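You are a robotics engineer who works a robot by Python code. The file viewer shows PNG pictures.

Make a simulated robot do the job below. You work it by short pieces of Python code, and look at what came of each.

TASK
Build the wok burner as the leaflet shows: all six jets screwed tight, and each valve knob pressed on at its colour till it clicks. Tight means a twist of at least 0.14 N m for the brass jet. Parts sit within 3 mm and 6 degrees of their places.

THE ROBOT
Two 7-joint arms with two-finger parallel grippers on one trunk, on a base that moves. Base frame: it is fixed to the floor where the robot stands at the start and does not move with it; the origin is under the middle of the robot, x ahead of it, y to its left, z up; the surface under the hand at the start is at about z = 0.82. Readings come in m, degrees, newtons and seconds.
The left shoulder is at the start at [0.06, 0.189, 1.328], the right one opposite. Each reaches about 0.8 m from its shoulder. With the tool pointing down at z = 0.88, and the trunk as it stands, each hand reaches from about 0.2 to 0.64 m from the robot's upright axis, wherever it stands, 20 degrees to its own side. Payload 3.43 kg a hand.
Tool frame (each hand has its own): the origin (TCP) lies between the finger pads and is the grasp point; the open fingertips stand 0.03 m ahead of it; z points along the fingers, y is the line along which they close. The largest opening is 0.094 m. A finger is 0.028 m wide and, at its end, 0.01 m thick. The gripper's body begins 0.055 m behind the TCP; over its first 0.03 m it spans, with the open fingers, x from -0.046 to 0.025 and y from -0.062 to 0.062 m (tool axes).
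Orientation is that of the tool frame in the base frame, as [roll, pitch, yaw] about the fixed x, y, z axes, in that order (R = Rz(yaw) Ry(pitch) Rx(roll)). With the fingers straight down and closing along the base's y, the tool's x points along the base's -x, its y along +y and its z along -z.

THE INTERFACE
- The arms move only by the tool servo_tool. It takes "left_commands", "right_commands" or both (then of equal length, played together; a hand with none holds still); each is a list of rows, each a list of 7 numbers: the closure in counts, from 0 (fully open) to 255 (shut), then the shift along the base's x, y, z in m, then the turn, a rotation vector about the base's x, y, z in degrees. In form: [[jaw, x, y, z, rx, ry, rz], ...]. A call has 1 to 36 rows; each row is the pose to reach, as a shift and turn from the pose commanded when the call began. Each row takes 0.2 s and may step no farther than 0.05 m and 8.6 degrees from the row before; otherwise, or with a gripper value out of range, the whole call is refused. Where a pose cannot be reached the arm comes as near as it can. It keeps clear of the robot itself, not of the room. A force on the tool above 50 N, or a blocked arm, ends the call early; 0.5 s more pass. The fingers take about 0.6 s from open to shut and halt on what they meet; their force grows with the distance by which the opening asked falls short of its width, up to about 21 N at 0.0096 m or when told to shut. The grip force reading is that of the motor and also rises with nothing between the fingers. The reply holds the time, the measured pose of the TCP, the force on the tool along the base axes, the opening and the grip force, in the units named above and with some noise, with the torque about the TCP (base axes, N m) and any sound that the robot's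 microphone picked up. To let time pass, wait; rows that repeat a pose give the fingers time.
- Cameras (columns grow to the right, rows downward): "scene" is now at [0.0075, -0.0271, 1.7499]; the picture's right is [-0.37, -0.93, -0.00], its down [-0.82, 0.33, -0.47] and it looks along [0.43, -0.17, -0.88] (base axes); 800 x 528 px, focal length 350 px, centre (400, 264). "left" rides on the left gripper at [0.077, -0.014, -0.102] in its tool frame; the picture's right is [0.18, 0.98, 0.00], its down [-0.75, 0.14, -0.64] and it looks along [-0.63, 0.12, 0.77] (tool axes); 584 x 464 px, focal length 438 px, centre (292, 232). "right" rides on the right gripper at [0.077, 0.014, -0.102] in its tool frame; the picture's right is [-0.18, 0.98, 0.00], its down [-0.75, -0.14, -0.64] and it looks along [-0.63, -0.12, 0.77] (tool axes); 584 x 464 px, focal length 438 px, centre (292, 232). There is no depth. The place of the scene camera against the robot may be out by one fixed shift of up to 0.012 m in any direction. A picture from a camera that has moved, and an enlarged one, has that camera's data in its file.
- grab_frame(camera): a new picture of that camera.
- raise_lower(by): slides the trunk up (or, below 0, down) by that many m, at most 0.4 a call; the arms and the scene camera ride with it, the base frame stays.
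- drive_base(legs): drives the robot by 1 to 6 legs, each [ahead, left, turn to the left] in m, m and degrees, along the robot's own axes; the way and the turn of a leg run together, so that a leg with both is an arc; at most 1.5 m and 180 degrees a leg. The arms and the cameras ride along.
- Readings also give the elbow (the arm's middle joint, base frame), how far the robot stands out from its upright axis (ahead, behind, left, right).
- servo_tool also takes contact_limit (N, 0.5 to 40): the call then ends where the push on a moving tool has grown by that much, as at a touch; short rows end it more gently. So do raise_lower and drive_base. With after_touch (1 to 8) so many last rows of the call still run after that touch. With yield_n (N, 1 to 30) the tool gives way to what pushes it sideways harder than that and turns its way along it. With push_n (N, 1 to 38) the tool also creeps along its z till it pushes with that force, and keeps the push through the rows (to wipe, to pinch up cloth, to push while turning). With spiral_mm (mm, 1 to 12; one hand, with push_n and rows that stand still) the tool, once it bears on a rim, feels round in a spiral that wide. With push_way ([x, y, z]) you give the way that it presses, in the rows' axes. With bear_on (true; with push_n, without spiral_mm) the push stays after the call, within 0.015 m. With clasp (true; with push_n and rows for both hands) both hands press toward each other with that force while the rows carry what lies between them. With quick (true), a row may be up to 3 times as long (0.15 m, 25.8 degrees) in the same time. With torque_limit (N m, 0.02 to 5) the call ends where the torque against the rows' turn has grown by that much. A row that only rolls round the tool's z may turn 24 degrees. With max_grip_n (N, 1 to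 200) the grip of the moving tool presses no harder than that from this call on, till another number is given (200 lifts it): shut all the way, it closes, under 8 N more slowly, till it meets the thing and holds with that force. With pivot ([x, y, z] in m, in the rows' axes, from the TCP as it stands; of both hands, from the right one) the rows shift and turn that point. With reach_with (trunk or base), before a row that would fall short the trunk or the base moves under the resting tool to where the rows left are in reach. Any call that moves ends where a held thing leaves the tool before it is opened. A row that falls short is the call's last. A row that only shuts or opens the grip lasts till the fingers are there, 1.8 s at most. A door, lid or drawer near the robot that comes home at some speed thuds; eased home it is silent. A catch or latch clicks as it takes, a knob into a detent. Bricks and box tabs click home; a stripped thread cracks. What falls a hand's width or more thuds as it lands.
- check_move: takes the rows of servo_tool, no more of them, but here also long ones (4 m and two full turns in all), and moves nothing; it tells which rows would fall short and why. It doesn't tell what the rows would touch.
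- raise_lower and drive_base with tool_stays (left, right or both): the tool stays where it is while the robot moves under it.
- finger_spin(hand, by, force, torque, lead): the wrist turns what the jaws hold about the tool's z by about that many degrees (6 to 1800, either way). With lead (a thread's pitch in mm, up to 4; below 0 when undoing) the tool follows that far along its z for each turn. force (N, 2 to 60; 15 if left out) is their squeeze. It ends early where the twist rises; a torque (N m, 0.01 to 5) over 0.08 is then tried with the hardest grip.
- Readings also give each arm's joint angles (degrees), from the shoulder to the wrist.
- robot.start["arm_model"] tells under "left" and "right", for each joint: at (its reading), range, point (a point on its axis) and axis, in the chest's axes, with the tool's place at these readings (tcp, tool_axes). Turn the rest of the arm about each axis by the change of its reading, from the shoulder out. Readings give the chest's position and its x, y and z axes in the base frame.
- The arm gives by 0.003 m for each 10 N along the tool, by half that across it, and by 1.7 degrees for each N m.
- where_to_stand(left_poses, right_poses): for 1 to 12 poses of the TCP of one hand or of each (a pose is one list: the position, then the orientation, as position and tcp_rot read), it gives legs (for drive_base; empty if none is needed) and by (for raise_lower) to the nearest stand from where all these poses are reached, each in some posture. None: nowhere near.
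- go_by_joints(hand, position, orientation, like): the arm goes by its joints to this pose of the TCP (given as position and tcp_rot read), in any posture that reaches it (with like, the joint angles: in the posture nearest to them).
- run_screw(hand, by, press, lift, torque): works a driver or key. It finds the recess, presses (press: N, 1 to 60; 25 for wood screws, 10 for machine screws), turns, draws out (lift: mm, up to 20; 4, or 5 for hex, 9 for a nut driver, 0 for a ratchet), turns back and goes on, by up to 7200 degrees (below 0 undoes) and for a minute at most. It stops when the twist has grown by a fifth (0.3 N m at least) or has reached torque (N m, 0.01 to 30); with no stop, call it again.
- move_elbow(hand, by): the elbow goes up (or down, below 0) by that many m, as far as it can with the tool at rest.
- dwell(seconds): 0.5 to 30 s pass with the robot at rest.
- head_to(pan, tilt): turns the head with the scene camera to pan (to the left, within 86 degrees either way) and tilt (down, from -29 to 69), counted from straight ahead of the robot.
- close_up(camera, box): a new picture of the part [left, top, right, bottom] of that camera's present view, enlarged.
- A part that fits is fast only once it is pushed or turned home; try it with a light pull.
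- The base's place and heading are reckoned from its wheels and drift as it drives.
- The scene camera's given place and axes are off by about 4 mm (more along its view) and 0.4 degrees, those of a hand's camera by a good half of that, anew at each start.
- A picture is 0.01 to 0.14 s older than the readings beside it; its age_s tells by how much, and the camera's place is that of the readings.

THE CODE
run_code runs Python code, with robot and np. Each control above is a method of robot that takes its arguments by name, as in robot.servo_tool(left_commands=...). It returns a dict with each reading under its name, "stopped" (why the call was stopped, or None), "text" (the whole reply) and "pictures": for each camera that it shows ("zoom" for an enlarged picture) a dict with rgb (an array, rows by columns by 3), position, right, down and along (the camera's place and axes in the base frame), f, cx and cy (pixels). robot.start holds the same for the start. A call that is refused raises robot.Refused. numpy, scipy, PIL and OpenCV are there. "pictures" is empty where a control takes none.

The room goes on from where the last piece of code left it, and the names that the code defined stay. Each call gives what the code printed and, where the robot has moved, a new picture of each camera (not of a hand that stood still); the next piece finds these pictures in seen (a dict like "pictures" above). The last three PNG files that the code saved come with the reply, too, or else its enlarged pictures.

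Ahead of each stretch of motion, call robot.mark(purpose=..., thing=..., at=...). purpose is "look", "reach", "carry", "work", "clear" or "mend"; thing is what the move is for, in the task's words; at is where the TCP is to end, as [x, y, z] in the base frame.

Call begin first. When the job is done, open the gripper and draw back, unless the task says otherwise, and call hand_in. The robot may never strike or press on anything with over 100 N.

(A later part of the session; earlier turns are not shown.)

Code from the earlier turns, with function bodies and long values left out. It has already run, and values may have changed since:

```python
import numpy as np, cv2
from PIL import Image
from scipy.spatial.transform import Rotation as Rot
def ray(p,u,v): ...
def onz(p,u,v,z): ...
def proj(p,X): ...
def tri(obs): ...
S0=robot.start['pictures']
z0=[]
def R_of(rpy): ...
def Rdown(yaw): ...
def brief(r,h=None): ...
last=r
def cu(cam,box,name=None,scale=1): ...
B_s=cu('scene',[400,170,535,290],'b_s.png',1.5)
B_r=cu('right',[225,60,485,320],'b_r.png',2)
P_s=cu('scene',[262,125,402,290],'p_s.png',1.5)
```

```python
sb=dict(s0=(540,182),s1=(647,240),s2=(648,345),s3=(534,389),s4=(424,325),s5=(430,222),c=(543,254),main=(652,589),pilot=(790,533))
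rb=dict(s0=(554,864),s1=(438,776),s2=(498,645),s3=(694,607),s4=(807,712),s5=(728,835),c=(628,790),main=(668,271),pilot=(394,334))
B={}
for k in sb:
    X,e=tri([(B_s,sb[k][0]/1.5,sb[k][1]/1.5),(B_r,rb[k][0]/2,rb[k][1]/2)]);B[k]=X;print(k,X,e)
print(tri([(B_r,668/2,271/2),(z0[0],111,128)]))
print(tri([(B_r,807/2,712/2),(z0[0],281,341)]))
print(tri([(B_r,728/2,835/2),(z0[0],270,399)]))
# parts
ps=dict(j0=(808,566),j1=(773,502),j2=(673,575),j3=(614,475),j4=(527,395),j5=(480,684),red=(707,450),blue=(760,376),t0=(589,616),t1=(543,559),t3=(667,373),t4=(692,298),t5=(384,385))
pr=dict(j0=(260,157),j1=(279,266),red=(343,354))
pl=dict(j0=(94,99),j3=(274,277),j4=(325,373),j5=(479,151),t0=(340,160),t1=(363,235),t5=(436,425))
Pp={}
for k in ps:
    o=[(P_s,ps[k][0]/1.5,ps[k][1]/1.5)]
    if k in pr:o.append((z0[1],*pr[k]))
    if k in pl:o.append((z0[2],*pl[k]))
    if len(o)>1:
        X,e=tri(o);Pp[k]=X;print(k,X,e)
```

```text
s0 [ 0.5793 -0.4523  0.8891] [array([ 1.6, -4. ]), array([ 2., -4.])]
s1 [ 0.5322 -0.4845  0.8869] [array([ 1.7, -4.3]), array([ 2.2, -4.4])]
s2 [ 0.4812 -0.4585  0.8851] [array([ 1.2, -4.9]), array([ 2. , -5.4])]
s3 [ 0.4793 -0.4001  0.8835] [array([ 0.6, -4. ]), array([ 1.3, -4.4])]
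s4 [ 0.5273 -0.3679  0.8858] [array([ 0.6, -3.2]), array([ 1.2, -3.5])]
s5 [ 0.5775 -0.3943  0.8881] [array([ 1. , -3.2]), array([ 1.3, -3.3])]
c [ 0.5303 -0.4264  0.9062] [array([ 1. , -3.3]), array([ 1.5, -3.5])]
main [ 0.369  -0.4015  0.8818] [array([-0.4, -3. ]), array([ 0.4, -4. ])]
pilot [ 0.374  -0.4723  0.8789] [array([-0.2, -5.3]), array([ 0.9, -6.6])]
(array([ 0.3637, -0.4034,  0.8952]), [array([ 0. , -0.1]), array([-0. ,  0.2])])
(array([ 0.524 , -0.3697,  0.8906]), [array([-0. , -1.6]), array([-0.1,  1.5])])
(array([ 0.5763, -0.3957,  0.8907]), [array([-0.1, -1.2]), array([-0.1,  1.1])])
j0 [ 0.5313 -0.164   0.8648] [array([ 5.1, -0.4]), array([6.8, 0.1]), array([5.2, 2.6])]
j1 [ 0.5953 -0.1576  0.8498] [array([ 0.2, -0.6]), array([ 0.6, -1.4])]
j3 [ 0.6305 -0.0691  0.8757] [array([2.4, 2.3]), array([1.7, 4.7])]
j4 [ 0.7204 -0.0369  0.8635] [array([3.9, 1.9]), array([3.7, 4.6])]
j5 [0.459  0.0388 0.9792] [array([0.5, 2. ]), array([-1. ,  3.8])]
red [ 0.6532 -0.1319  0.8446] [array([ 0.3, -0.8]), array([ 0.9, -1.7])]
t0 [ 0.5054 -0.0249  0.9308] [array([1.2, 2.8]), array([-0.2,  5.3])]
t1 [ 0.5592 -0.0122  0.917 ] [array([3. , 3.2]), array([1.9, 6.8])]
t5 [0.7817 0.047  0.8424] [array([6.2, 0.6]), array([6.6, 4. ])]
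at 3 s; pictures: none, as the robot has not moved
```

```python
for n,(u,v,z) in dict(rackFL=(358,343,.82),rackFR=(787,203,.82),rackBR=(740,106,.835),sock0=(386,255,.86),sock3=(712,150,.86),top0=(358,160,.94),top3=(706,55,.94),boardFL=(441,758,.82),boardFR=(896,588,.82),boardBR=(743,281,.83),cap=(440,458,.865)).items():
    print(n,onz(P_s,u/1.5,v/1.5,z))
for k in ps: print(k,onz(P_s,ps[k][0]/1.5,ps[k][1]/1.5,0.865 if k[0]=='j' else (0.88 if k[0]=='t' else 0.85)))
def W(p,yaw=0): return [*p,180,0,180+yaw]
print(robot.where_to_stand(right_poses=[W([0.58,-0.452,0.91]),W([0.53,-0.485,0.91])])['text'])
print(robot.where_to_stand(right_poses=[W([0.58,-0.452,0.91]),W([0.53,-0.485,0.91]),W([0.72,-0.04,0.86]),W([0.54,0.06,0.86])])['text'])
print(robot.where_to_stand(right_poses=[W([0.58,-0.452,0.91]),W([0.53,-0.485,0.91]),W([0.76,0.05,0.88]),W([0.54,0.06,0.86])])['text'])
print(robot.where_to_stand(right_poses=[W([0.87,-0.18,0.92],90)])['text'])
print(robot.where_to_stand(right_poses=[W([0.87,0.03,0.92],90),W([0.58,-0.452,0.91])])['text'])
print(robot.where_to_stand(right_poses=[W([1.0,-0.18,0.92],90)])['text'])
print(robot.where_to_stand(left_poses=[W([0.87,0.03,0.92],90)])['text'])
```

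```text
rackFL [0.8464 0.063  0.82  ]
rackFR [ 0.8568 -0.2576  0.82  ]
rackBR [ 0.9465 -0.2535  0.835 ]
sock0 [0.8783 0.0241 0.86  ]
sock3 [ 0.8874 -0.2148  0.86  ]
top0 [0.8854 0.0176 0.94  ]
top3 [ 0.8919 -0.2216  0.94  ]
boardFL [0.514  0.0876 0.82  ]
boardFR [ 0.5227 -0.2129  0.82  ]
boardBR [ 0.7907 -0.202   0.83  ]
cap [0.6953 0.0308 0.865 ]
j0 [ 0.5325 -0.1594  0.865 ]
j1 [ 0.5848 -0.155   0.865 ]
j2 [ 0.5572 -0.0804  0.865 ]
j3 [ 0.6415 -0.0683  0.865 ]
j4 [ 0.7228 -0.0339  0.865 ]
j5 [0.528  0.0487 0.865 ]
red [ 0.6486 -0.1307  0.85  ]
blue [ 0.6923 -0.1824  0.85  ]
t0 [ 0.5394 -0.0245  0.88  ]
t1 [ 0.588  -0.0099  0.88  ]
t3 [ 0.694  -0.1224  0.88  ]
t4 [ 0.7469 -0.1565  0.88  ]
t5 [0.7525 0.0493 0.88  ]
legs: [[0.075, -0.075, 0.0], [0.0, 0.0, 15.0]]
by: -0.1
legs: [[0.075, -0.075, 0.0], [0.0, 0.0, 30.0]]
by: -0.2
legs: [[0.15, -0.225, 0.0], [0.0, 0.0, 60.0]]
by: -0.2
legs: [[0.3, -0.225, 0.0], [0.0, 0.0, 15.0]]
by: -0.2
legs: None
by: None
legs: None
by: None
legs: [[0.3, -0.225, 0.0], [0.0, 0.0, -15.0]]
by: -0.2
at 3 s; pictures: scene
```

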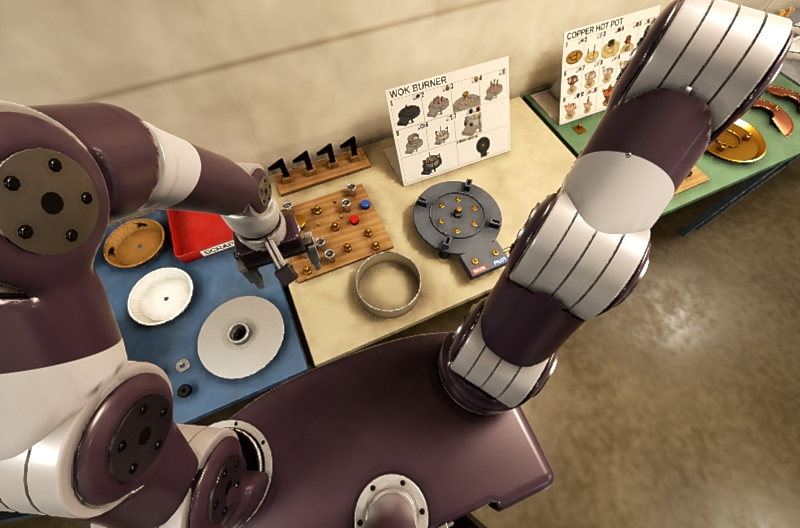

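```python
cu('scene',[600,130,800,262],'z1.png')
cu('scene',[230,300,400,420],'z2.png')
import time
def chk(hand,p,yaw=0,r0=None):
    r0=r0 or last
    d=np.array(p)-np.array(r0[hand+'_position'])
    rv=(Rdown(yaw)*R_of(r0[hand+'_tcp_rot']).inv()).as_rotvec(degrees=True)
    return robot.check_move(**{hand+'_commands':[[0,d[0],d[1],0,*rv],[0,*d,*rv]]})
t=time.time()
for p in [(0.18,-0.18,0.92),(0.22,-0.16,0.92),(0.26,-0.16,0.92),(0.21,0.14,0.90),(0.16,0.14,0.9),(0.565,0.34,0.88),(0.58,0.19,0.865),(0.59,0.19,0.95),(0.39,-0.16,0.92),(0.29,-0.11,0.92),(0.2,0.13,0.87),(0.12,-0.06,0.98),(0.12,-0.21,0.98)]:
    c=chk('left',p);print(p,c['text'])
print(time.time()-t)
```

```text
(0.18, -0.18, 0.92) left hand would fall short: row 1, 2 (row 1: the arm would meet the other arm; short by 0.056 m and 0.0 degrees; no clear posture reaches the last pose from here; it does with the base -0.071 m ahead and 0.071 to the left; it does with the tool turned by [-11.0, 11.0, 0.0] degrees about the base axes; with reach_with the robot looks for a place from which the rows are in reach)
(0.22, -0.16, 0.92) left hand would fall short: row 1, 2 (row 1: the arm would meet the other arm; short by 0.008 m and 0.0 degrees; another posture of the arm reaches the last pose; with reach_with the robot looks for a place from which the rows are in reach)
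(0.26, -0.16, 0.92) left hand would fall short: row 2 (row 2: the arm would meet the robot's body; short by 0.2 m and 0.0 degrees; another posture of the arm reaches the last pose; with reach_with the robot looks for a place from which the rows are in reach)
(0.21, 0.14, 0.9) left hand would fall short: row 2 (row 2: the arm would meet the robot's body; short by 0.234 m and 0.0 degrees; another posture of the arm reaches the last pose; with reach_with the robot looks for a place from which the rows are in reach)
(0.16, 0.14, 0.9) left hand would fall short: row 1, 2 (row 1: joint 2, 4 at its end (1 is at the shoulder); short by 0.046 m and 0.0 degrees; the last pose is in reach with the trunk moved by 0.05 m; with reach_with the robot looks for a place from which the rows are in reach)
(0.565, 0.34, 0.88) left hand would fall short: row 1, 2 (row 1: joint 6 at its end (1 is at the shoulder); short by 0.036 m and 1.0 degrees; another posture of the arm reaches the last pose; with reach_with the robot looks for a place from which the rows are in reach)
(0.58, 0.19, 0.865) left hand would fall short: row 1 (row 1: joint 6 at its end (1 is at the shoulder); short by 0.03 m and 0.0 degrees; another posture of the arm reaches the last pose; with reach_with the robot looks for a place from which the rows are in reach)
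(0.59, 0.19, 0.95) left hand would fall short: row 1, 2 (row 1: joint 6 at its end (1 is at the shoulder); short by 0.042 m and 0.0 degrees; another posture of the arm reaches the last pose; with reach_with the robot looks for a place from which the rows are in reach)
(0.39, -0.16, 0.92) every row is in reach
(0.29, -0.11, 0.92) every row is in reach
(0.2, 0.13, 0.87) left hand would fall short: row 1, 2 (row 1: joint 2, 4 at its end (1 is at the shoulder); short by 0.005 m and 0.0 degrees; another posture of the arm reaches the last pose; with reach_with the robot looks for a place from which the rows are in reach)
(0.12, -0.06, 0.98) left hand would fall short: row 1, 2 (row 1: the arm would meet the robot's body; short by 0.063 m and 0.0 degrees; the last pose is in reach with the trunk moved by -0.3 m; with reach_with the robot looks for a place from which the rows are in reach)
(0.12, -0.21, 0.98) left hand would fall short: row 1, 2 (row 1: the arm would meet the other arm; short by 0.124 m and 0.0 degrees; no clear posture reaches the last pose from here; it does with the base -0.1 m ahead and 0.0 to the left; it does with the tool turned by [0.0, 30.0, 0.0] degrees about the base axes; with reach_with the robot looks for a place from which the rows are in reach)
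6.421282052993774
at 3 s; pictures: scene, z1.png, z2.png
```

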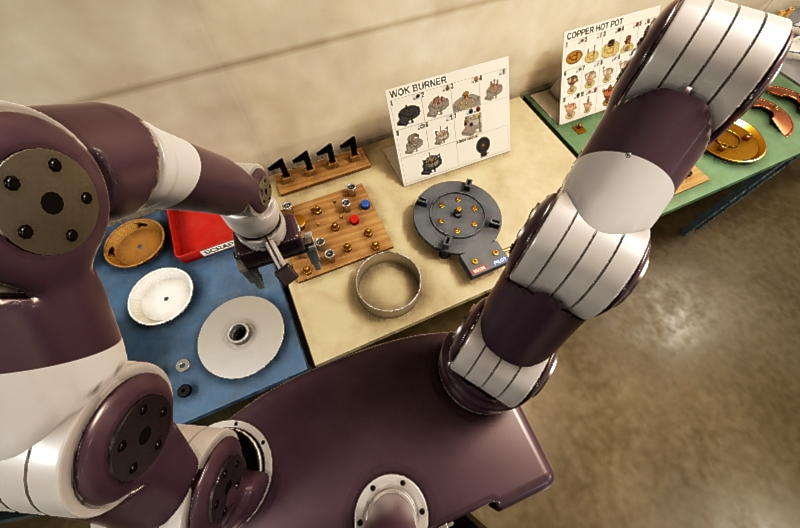

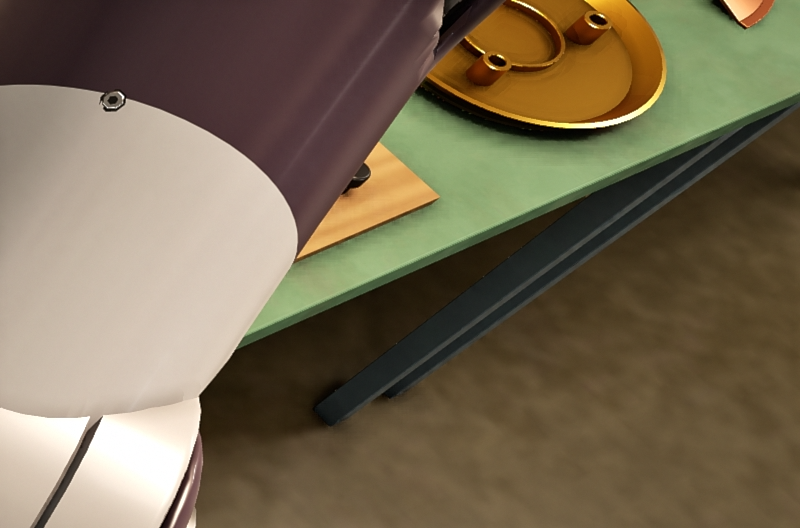

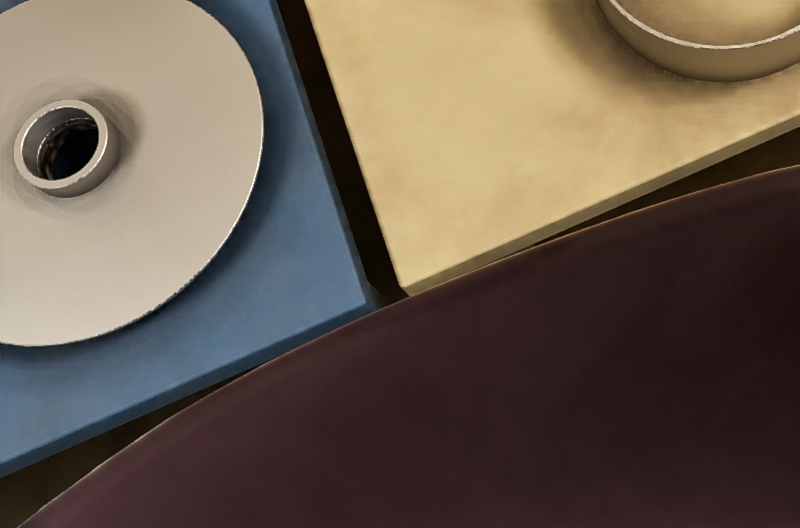

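```python
def chkpath(hand,pts,r0=None):
    r0=r0 or last
    rows=[]
    for q in pts:
        d=np.array(q[:3])-np.array(r0[hand+'_position'])
        yaw=q[3] if len(q)>3 else 0
        rv=(Rdown(yaw)*R_of(r0[hand+'_tcp_rot']).inv()).as_rotvec(degrees=True)
        rows.append([0,*d,*rv])
    return robot.check_move(**{hand+'_commands':rows})['text']
sh=np.array([0.06,0.188])
for az in (20,-20,-45,-60):
    for rad in (0.2,0.25,0.3,0.5,0.52,0.54):
        p=sh+rad*np.array([np.cos(np.radians(az)),np.sin(np.radians(az))])
        t=chkpath('left',[(0.42,0.05,1.0),(*p,0.97),(*p,0.865)])
        print(az,rad,p,t[:150])
```

```text
20 0.2 [0.2479 0.2564] every row is in reach
20 0.25 [0.2949 0.2735] every row is in reach
20 0.3 [0.3419 0.2906] every row is in reach
20 0.5 [0.5298 0.359 ] every row is in reach
20 0.52 [0.5486 0.3659] every row is in reach
20 0.54 [0.5674 0.3727] every row is in reach
-20 0.2 [0.2479 0.1196] every row is in reach
-20 0.25 [0.2949 0.1025] every row is in reach
-20 0.3 [0.3419 0.0854] every row is in reach
-20 0.5 [0.5298 0.017 ] every row is in reach
-20 0.52 [0.5486 0.0101] every row is in reach
-20 0.54 [0.5674 0.0033] every row is in reach
-45 0.2 [0.2014 0.0466] every row is in reach
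-45 0.25 [0.2368 0.0112] every row is in reach
-45 0.3 [ 0.2721 -0.0241] every row is in reach
-45 0.5 [ 0.4136 -0.1656] every row is in reach
-45 0.52 [ 0.4277 -0.1797] every row is in reach
-45 0.54 [ 0.4418 -0.1938] left hand would fall short: row 3 (row 3: the arm would meet the robot's body; short by 0.01 m and 0.0 degrees; the last pose is in reach with the tru
-60 0.2 [0.16   0.0148] left hand would fall short: row 2, 3 (row 2: the arm would meet the robot's body; short by 0.039 m and 0.0 degrees; the last pose is in reach with the
-60 0.25 [ 0.185  -0.0285] left hand would fall short: row 2, 3 (row 2: the arm would meet the robot's body; short by 0.014 m and 0.0 degrees; the last pose is in reach with the
-60 0.3 [ 0.21   -0.0718] every row is in reach
-60 0.5 [ 0.31  -0.245] every row is in reach
-60 0.52 [ 0.32   -0.2623] left hand would fall short: row 3 (row 3: the arm would meet the robot's body; short by 0.004 m and 0.0 degrees; the last pose is in reach with the tr
-60 0.54 [ 0.33   -0.2797] left hand would fall short: row 3 (row 3: the arm would meet the robot's body; short by 0.029 m and 0.0 degrees; the last pose is in reach with the tr
at 3 s; pictures: scene
```

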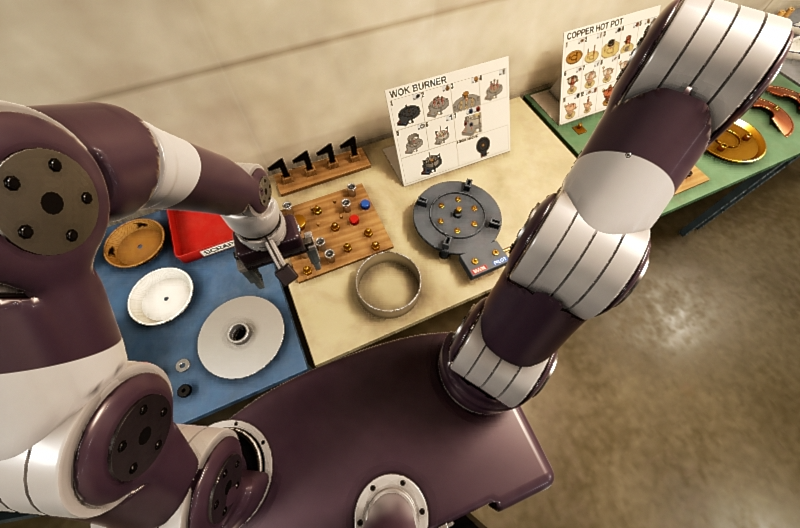

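```python
robot.mark(purpose='reach',thing='brass jets (stand before the parts board and the wok burner)',at=[0.512,-0.334,1.198])
r=robot.drive_base(legs=[[0.02,-0.27,0],[0.147,0.0,-15]]); last=r
print(r['text'])
```

```text
time_s: 6.1
left_position: [0.5106, -0.3334, 1.1963]
left_tcp_rot: [179.9, -0.2, 164.8]
left_ft_force: [-0.4, -1.0, 0.1]
left_wrist_torque: [0.03, 0.03, -0.04]
left_grip_width: 0.0941
left_gripper_force: 0.0
left_joint angles: [-26.0, 15.4, 9.6, 121.6, 0.0, 33.4, 26.0]
left_elbow: [0.3739, -0.2144, 1.611]
right_position: [0.2816, -0.7993, 1.1398]
right_tcp_rot: [179.9, -0.3, 164.7]
right_ft_force: [-0.5, -0.1, 0.3]
right_wrist_torque: [0.0, 0.01, 0.01]
right_grip_width: 0.0939
right_gripper_force: 0.0
right_joint angles: [55.0, 21.8, 16.9, 116.7, -0.1, 24.6, -54.9]
right_elbow: [0.2326, -0.6603, 1.5758]
trunk travel left (down, up): [-0.9, 0.09]
robot x, y, heading: [0.1589, -0.2891, -15.4]
stands out: [0.403, 0.253, 0.275, 0.522]
chest position: [0.1643, -0.2908, 1.3282]
chest axes: [[0.9645, -0.264, -0.0023], [0.264, 0.9645, 0.0015], [0.0018, -0.002, 1.0]]
head pan, tilt: [-21.8, 62.1]
at 6 s; pictures: scene, right, left
```

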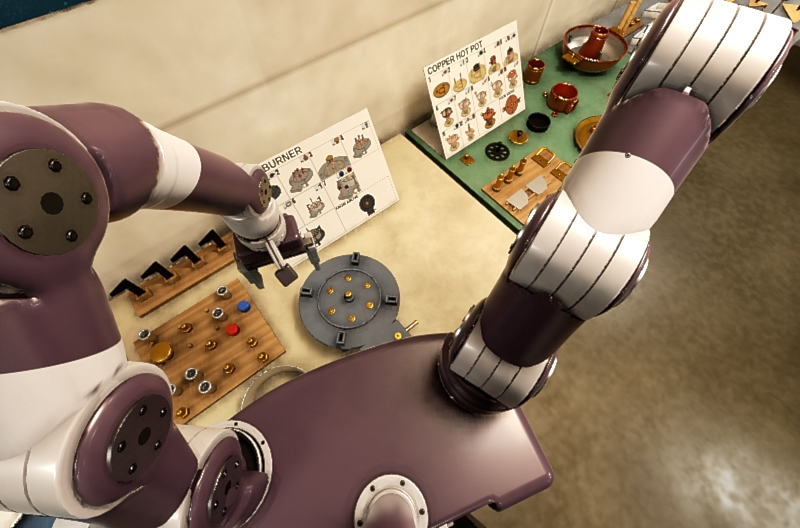

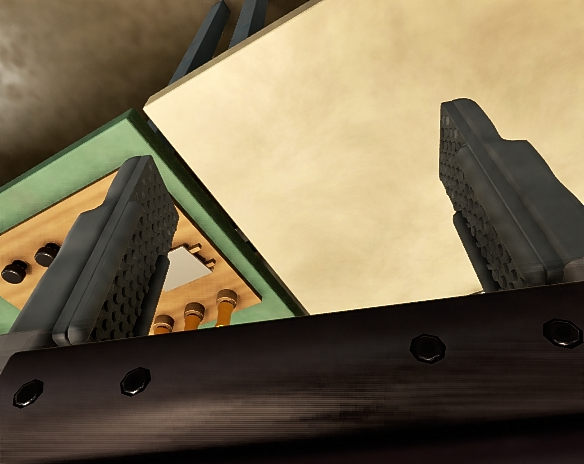

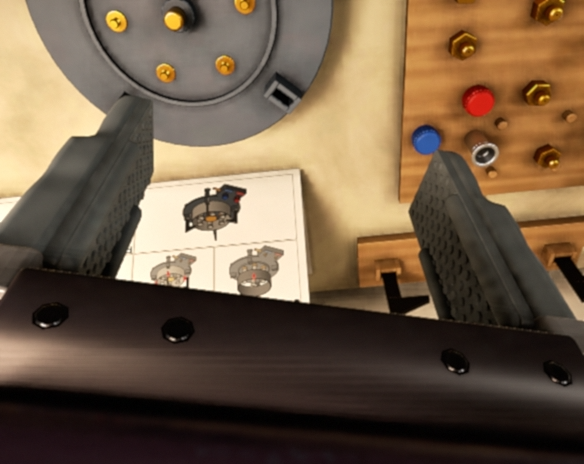

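```python
PIC={}
def shot(cam,box,name,scale=1.0,save=True):
    p=robot.close_up(camera=cam,box=box)['pictures']['zoom']
    p=dict(p);p['cam']=cam;p['scale']=scale;p['last']={k:v for k,v in last.items() if k not in('pictures','text')}
    PIC[name]=p
    if save:
        im=Image.fromarray(p['rgb'])
        if scale!=1: im=im.resize((int(im.width*scale),int(im.height*scale)),Image.BICUBIC)
        im.save(name+'.png')
    return p
shot('scene',[125,265,300,430],'sA_board',2)
shot('left',[80,0,310,130],'lA_b',2)
shot('left',[390,0,584,190],'lA_p',2)
shot('scene',[290,245,420,355],'sA_b',2,save=False);
```

```text
at 6 s; pictures: sA_board.png, lA_b.png, lA_p.png
```

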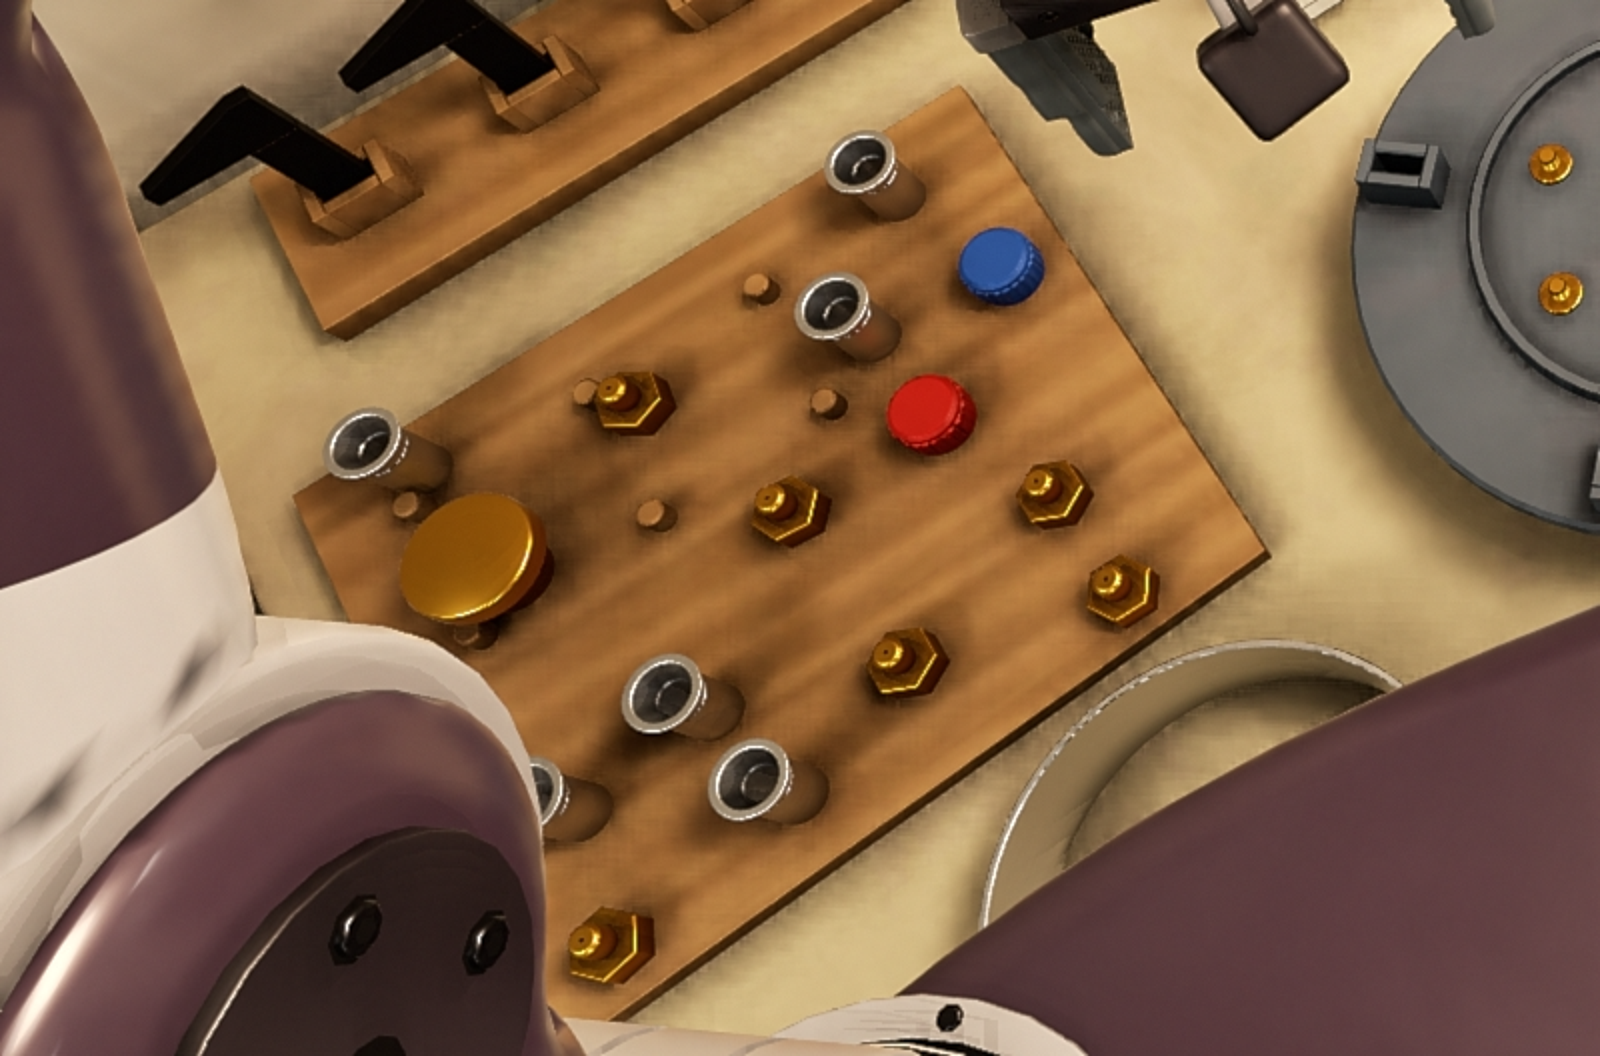

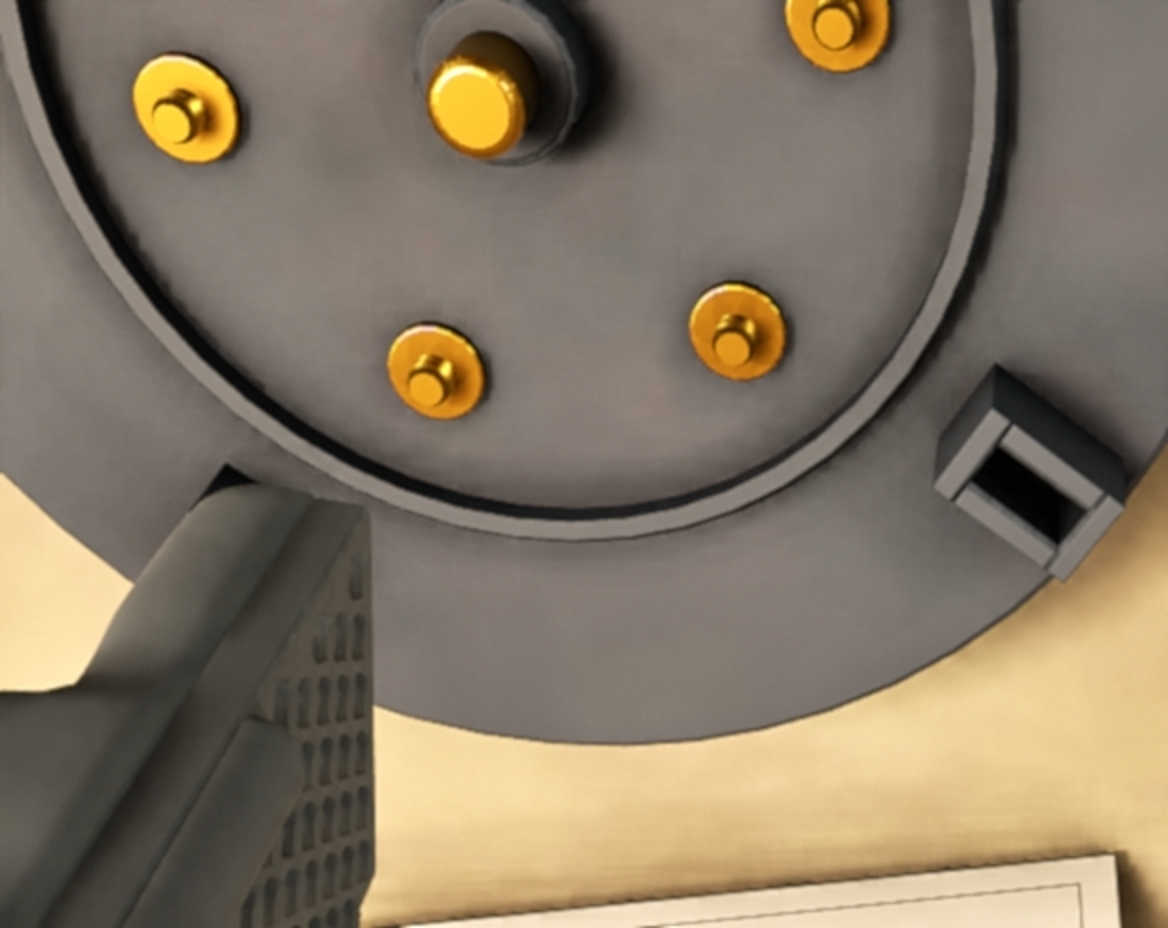

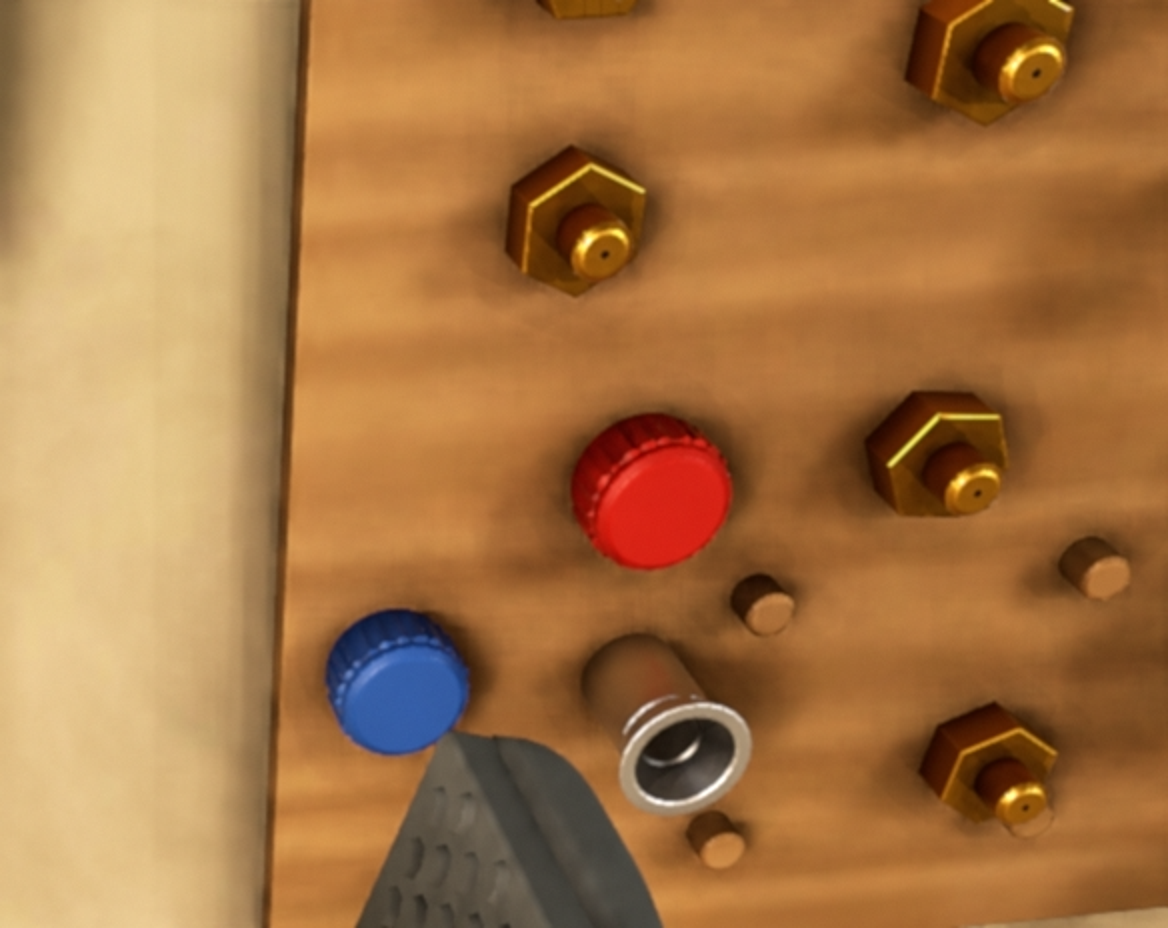

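```python
ps_=[robot.grab_frame(camera='left') for i in range(8)]
print(ps_[0].keys())
for q in ps_:
    p=q['pictures']['left'];print(p['position'],p['right'],p['along'],q.get('left_position'),q.get('left_tcp_rot'))
for n in ('lA_b','lA_p'): print({k:v for k,v in PIC[n].items() if k not in('rgb','last')})
shot('left',[60,80,200,290],'fA_1',2)
shot('left',[390,135,530,330],'fA_2',2);
```

```text
dict_keys(['stopped', 'text', 'taken', 'pictures'])
[ 0.4331 -0.3281  1.2995] [0.0822 0.9966 0.0029] [ 0.6387 -0.0505 -0.7678] None None
[ 0.4331 -0.3281  1.2995] [0.0822 0.9966 0.0029] [ 0.6387 -0.0505 -0.7678] None None
[ 0.4331 -0.3281  1.2995] [0.0822 0.9966 0.0029] [ 0.6387 -0.0505 -0.7678] None None
[ 0.4331 -0.3281  1.2995] [0.0822 0.9966 0.0029] [ 0.6387 -0.0505 -0.7678] None None
[ 0.4331 -0.3281  1.2995] [0.0822 0.9966 0.0029] [ 0.6387 -0.0505 -0.7678] None None
[ 0.4331 -0.3281  1.2995] [0.0822 0.9966 0.0029] [ 0.6387 -0.0505 -0.7678] None None
[ 0.4331 -0.3281  1.2995] [0.0822 0.9966 0.0029] [ 0.6387 -0.0505 -0.7678] None None
[ 0.4331 -0.3281  1.2995] [0.0822 0.9966 0.0029] [ 0.6387 -0.0505 -0.7678] None None
{'position': array([ 0.4331, -0.3281,  1.2995]), 'right': array([0.0822, 0.9966, 0.0029]), 'down': array([ 0.7651, -0.065 ,  0.6407]), 'along': array([ 0.6387, -0.0505, -0.7678]), 'f': 1112.7, 'cx': 538.3, 'cy': 589.1, 'age_s': 0.016, 'cam': 'left', 'scale': 2}
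{'position': array([ 0.4331, -0.3281,  1.2995]), 'right': array([0.0822, 0.9966, 0.0029]), 'down': array([ 0.7651, -0.065 ,  0.6407]), 'along': array([ 0.6387, -0.0505, -0.7678]), 'f': 1070.2, 'cx': -129.1, 'cy': 566.6, 'age_s': 0.016, 'cam': 'left', 'scale': 2}
at 6 s; pictures: fA_1.png, fA_2.png
```

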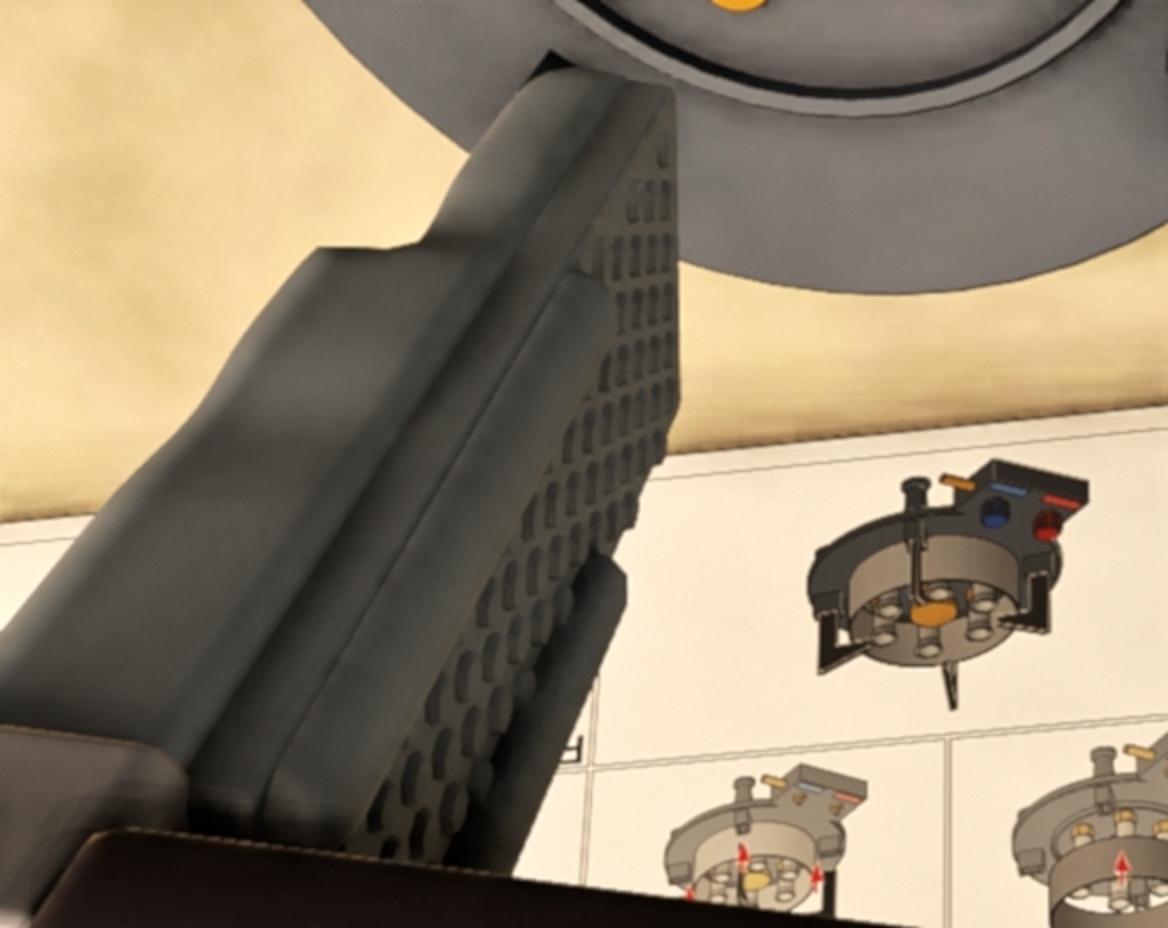

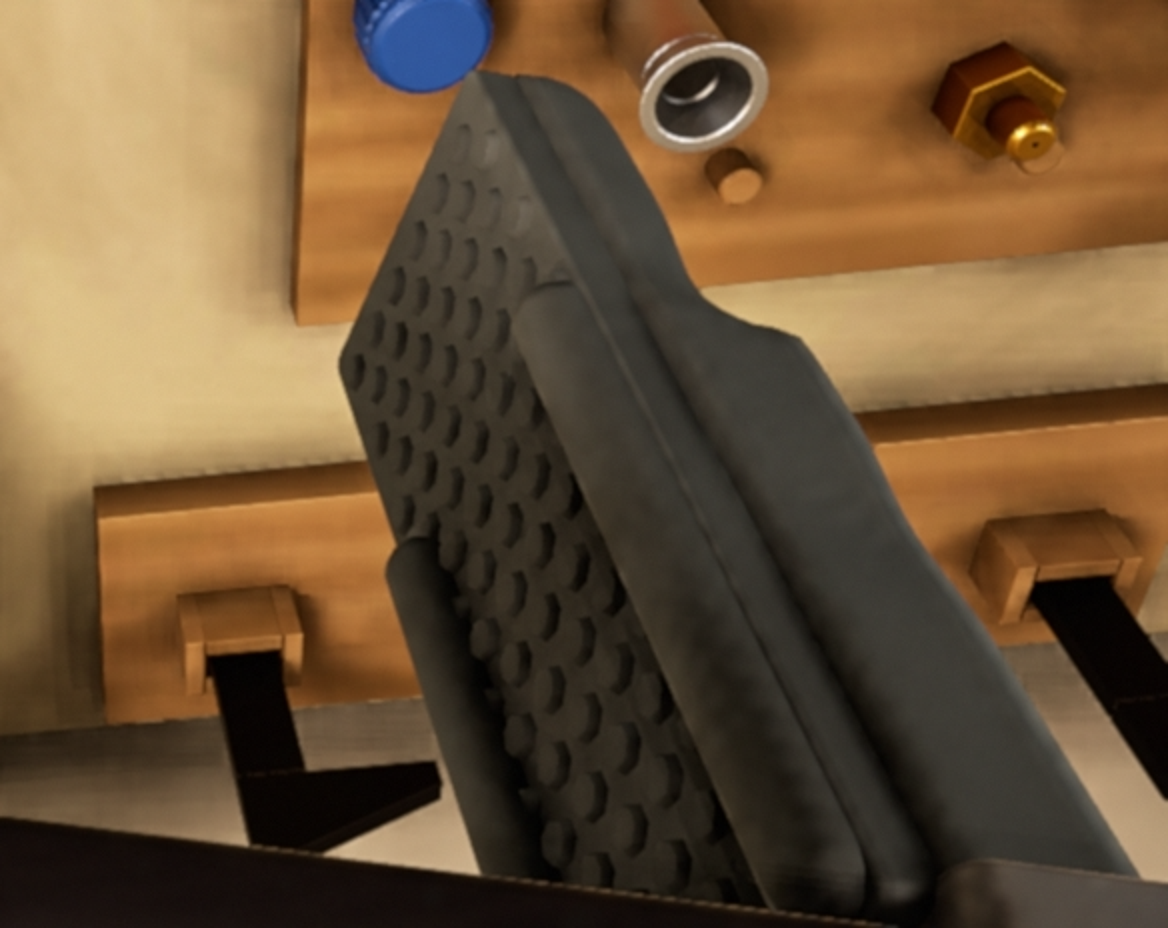

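```python
from scipy.optimize import least_squares
a=np.arctan2(0.18445,0.98283); b=np.arctan2(0.6414,0.7672)
cr=np.array([np.sin(a),np.cos(a),0]); ca=np.array([-np.sin(b)*np.cos(a),np.sin(b)*np.sin(a),np.cos(b)]); cd=np.cross(ca,cr)
RC=np.stack([cr,cd,ca],1); TC=np.array([0.077,-0.0144,-0.102]); print(RC.T)
def camR(p):
    M=np.stack([p['right'],p['down'],p['along']],1); U,_,V=np.linalg.svd(M); return U@V
def toolpose(p):
    R=camR(p)@RC.T; return np.array(p['position'])-R@TC,R
for p,q in ((S0['left'],robot.start),(PIC['lA_b'],last)):
    t,R=toolpose(p);print(t,q['left_position'],Rot.from_matrix(R).as_euler('xyz',degrees=True),q['left_tcp_rot'])
def tool_ray(p,u,v):
    d=RC@np.array([(u/p['scale']-p['cx'])/p['f'],(v/p['scale']-p['cy'])/p['f'],1]);return TC,d
for n,u,v,y in (('fA_1',672,88,-.04705),('fA_1',680,408,-.04705),('fA_2',474,72,.04705),('fA_2',339,362,.04705)):
    o,d=tool_ray(PIC[n],u,v);print(o+d*(y-o[1])/d[1],o+d*(0.03-o[2])/d[2])
def hexyaw(p,verts,z):
    X=np.array([onz(p,u/p['scale'],v/p['scale'],z) for u,v in verts]);c=X.mean(0)
    an=np.degrees(np.arctan2(X[:,1]-c[1],X[:,0]-c[0]));rr=np.hypot(*(X-c)[:,:2].T)
    m=np.degrees(np.angle(np.exp(6j*np.radians(an)).mean()))/6
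    return c,rr.mean(),m
print(hexyaw(PIC['lA_p'],[(592,165),(645,191),(636,256),(576,294),(522,272),(528,207)],0.845))
for k,a_,b_ in (('j1',(1037,481),(604,255)),('j2',(890,654),(1037,73)),('j3',(770,497),(977,493)),('j4',(611,389),(1025,807))):
    print(k,tri([(PIC['sA_board'],a_[0]/2,a_[1]/2),(PIC['lA_p'],b_[0]/2,b_[1]/2)]), onz(PIC['lA_p'],b_[0]/2,b_[1]/2,0.857))
```

```text
[[ 0.1845  0.9828  0.    ]
 [-0.754   0.1415 -0.6414]
 [-0.6304  0.1183  0.7672]]
[0.3472 0.0471 1.1985] [0.3465, 0.049, 1.1974] [179.9517   0.0107 179.9989] [180.0, -0.1, -179.9]
[ 0.5111 -0.3343  1.1974] [0.5106, -0.3334, 1.1963] [179.8473  -0.0836 164.6542] [179.9, -0.2, 164.8]
[ 0.0137 -0.047   0.0297] [ 0.0135 -0.0471  0.03  ]
[-0.0138 -0.047   0.0304] [-0.0135 -0.047   0.03  ]
[0.0138 0.0471 0.0288] [0.0132 0.0476 0.03  ]
[-0.0129  0.0471  0.0295] [-0.0132  0.0473  0.03  ]
(array([ 0.586 , -0.1665,  0.845 ]), np.float64(0.013102040774989401), np.float64(2.7903290757117483))
j1 (array([ 0.5962, -0.1573,  0.8441]), [array([6.4, 2.5]), array([ 7.2, 11. ])]) [ 0.5869 -0.1658  0.857 ]
j2 (array([ 0.5667, -0.0805,  0.8471]), [array([5.8, 2.6]), array([ 5.7, 11. ])]) [ 0.5595 -0.0893  0.857 ]
j3 (array([ 0.6578, -0.0646,  0.8401]), [array([4.6, 4. ]), array([ 2.2, 10.8])]) [ 0.6444 -0.0767  0.857 ]
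j4 (array([ 0.7465, -0.0263,  0.8333]), [array([2.7, 4.2]), array([-0.6,  8.3])]) [ 0.7258 -0.0428  0.857 ]
at 6 s; pictures: none, as the robot has not moved
```

```python
LOG=[]
def cur(hand='left'):
    p=robot.grab_frame(camera=hand)['pictures'][hand]
    t,R=toolpose(p); return t,Rot.from_matrix(R)
def yaw_of(R): 
    x=-R.as_matrix()[:,0]; return np.degrees(np.arctan2(x[1],x[0]))
def jaw(w): return float(np.clip(255*(1-w/0.094),0,255))
JAW={'left':0.,'right':0.}
def smooth_path(pts,r=0.03):
    pts=[np.array(p,float) for p in pts]; out=[pts[0]]
    for i in range(1,len(pts)-1):
        a,b,c=pts[i-1],pts[i],pts[i+1]
        la,lc=np.linalg.norm(b-a),np.linalg.norm(c-b)
        ri=r[i-1] if hasattr(r,'__len__') else r
        p0=b+(a-b)*min(ri/la,0.5 if i>1 else 0.9); p1=b+(c-b)*min(ri/lc,0.5 if i<len(pts)-2 else 0.9)
        for s in np.linspace(0,1,12): out.append((1-s)**2*p0+2*s*(1-s)*b+s*s*p1)
    out.append(pts[-1]); out=np.array(out)
    s=np.r_[0,np.cumsum(np.linalg.norm(np.diff(out,axis=0),axis=1))]
    return out,s
def plan(pts,yaw=None,w=None,r=0.03,v=0.04,rot_span=(0,1),jaw_span=(0,1),dyaw=None,R1=None,nmin=2,start=None):
    t0,R0=start or cur()
    P,s=smooth_path([t0]+list(pts),r); Lp=s[-1]
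    y0=yaw_of(R0)
    if dyaw is None: dyaw=0 if yaw is None else (yaw-y0+180)%360-180
    Rend=R1 if R1 is not None else Rdown(y0+dyaw)
    Rz=Rot.from_euler('z',dyaw,degrees=True)
    res=(Rend*(Rz*R0).inv()).as_rotvec()
    j0=JAW['left']; j1=j0 if w is None else (255. if w<=0 else jaw(w))
    ss=lambda x:(lambda y:y*y*(3-2*y))(np.clip(x,0,1))
    for n in range(nmin,37):
        tt=np.arange(1,n+1)/n; k=0.3
        vv=np.minimum(1,np.minimum((np.arange(n)+.5)/n,1-(np.arange(n)+.5)/n)/k+0.05); f=np.cumsum(vv)/vv.sum()
        rows=[];prevR=Rot.identity();prevp=np.zeros(3);ok=True
        for fi in f:
            p=np.array([np.interp(fi*Lp,s,P[:,i]) for i in range(3)])-t0
            g=np.clip((fi-rot_span[0])/(rot_span[1]-rot_span[0]),0,1)
            Ri=Rot.from_rotvec(res*g)*Rot.from_euler('z',dyaw*g,degrees=True)
            if np.linalg.norm(p-prevp)>v or np.degrees((Ri*prevR.inv()).magnitude())>8.3: ok=False;break
            prevR,prevp=Ri,p
            h=np.clip((fi-jaw_span[0])/(jaw_span[1]-jaw_span[0]),0,1)
            rows.append([float(j0+(j1-j0)*h),*map(float,p),*map(float,Ri.as_rotvec(degrees=True))])
        if ok: return rows
    raise ValueError('too long')
def run(rows,check=True,quiet=False,**kw):
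    global last
    if check:
        c=robot.check_move(left_commands=rows)['text']
        if 'every row' not in c: raise RuntimeError(c)
    r=robot.servo_tool(left_commands=rows,**kw); last=r; JAW['left']=rows[-1][0]; LOG.append(r['text'])
    if not quiet: rep(r)
    return r
KNOWN=set(robot.start.keys())
def rep(r):
    p=r['pictures'].get('left') if r.get('pictures') else None
    t,R=(lambda a:(a[0],Rot.from_matrix(a[1])))(toolpose(p)) if p else cur()
    zz=R.as_matrix()[:,2]
    print('t',r['time_s'],'tcp',t,'yaw %.1f tilt(%.2f,%.2f)'%(yaw_of(R),np.degrees(zz[0]),np.degrees(zz[1])),'F',r['left_ft_force'],'T',r['left_wrist_torque'],'w',r['left_grip_width'],'g',r['left_gripper_force'],'J7',r['left_joint angles'][6],'stopped:',r['stopped'],{k:v for k,v in r.items() if k not in KNOWN and 'allow' not in k})
def look(X,name,half=0.03,scale=2,save=True,cam='left'):
    p=robot.grab_frame(camera=cam)['pictures'][cam]
    u,v=proj(p,X); dist=(np.array(X)-p['position'])@p['along']; h=p['f']*half/dist
    Hh,Ww=p['rgb'].shape[:2]; wv=h*Ww/Hh
    u=np.clip(u,wv,Ww-wv);v=np.clip(v,h,Hh-h)
    return shot(cam,[int(max(0,u-wv)),int(max(0,v-h)),int(min(Ww,u+wv)),int(min(Hh,v+h))],name,scale,save)
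robot.mark(purpose='reach',thing='brass jet 1',at=[0.587,-0.166,0.863])
rows=plan([(0.587,-0.166,1.03),(0.587,-0.166,0.925)],yaw=2.8,w=0.046,r=0.1,rot_span=(0,0.8),jaw_span=(0.2,0.8))
r=run(rows)
look([0.587,-0.166,0.845],'j1_h',0.025);
```

```text
t 9.7 tcp [ 0.5841 -0.165   0.925 ] yaw 2.7 tilt(0.00,0.12) F [-0.1, 0.0, -1.9] T [0.0, -0.01, 0.0] w 0.0458 g 0.1 J7 9.7 stopped: None {}
at 10 s; pictures: scene, left, j1_h.png
```

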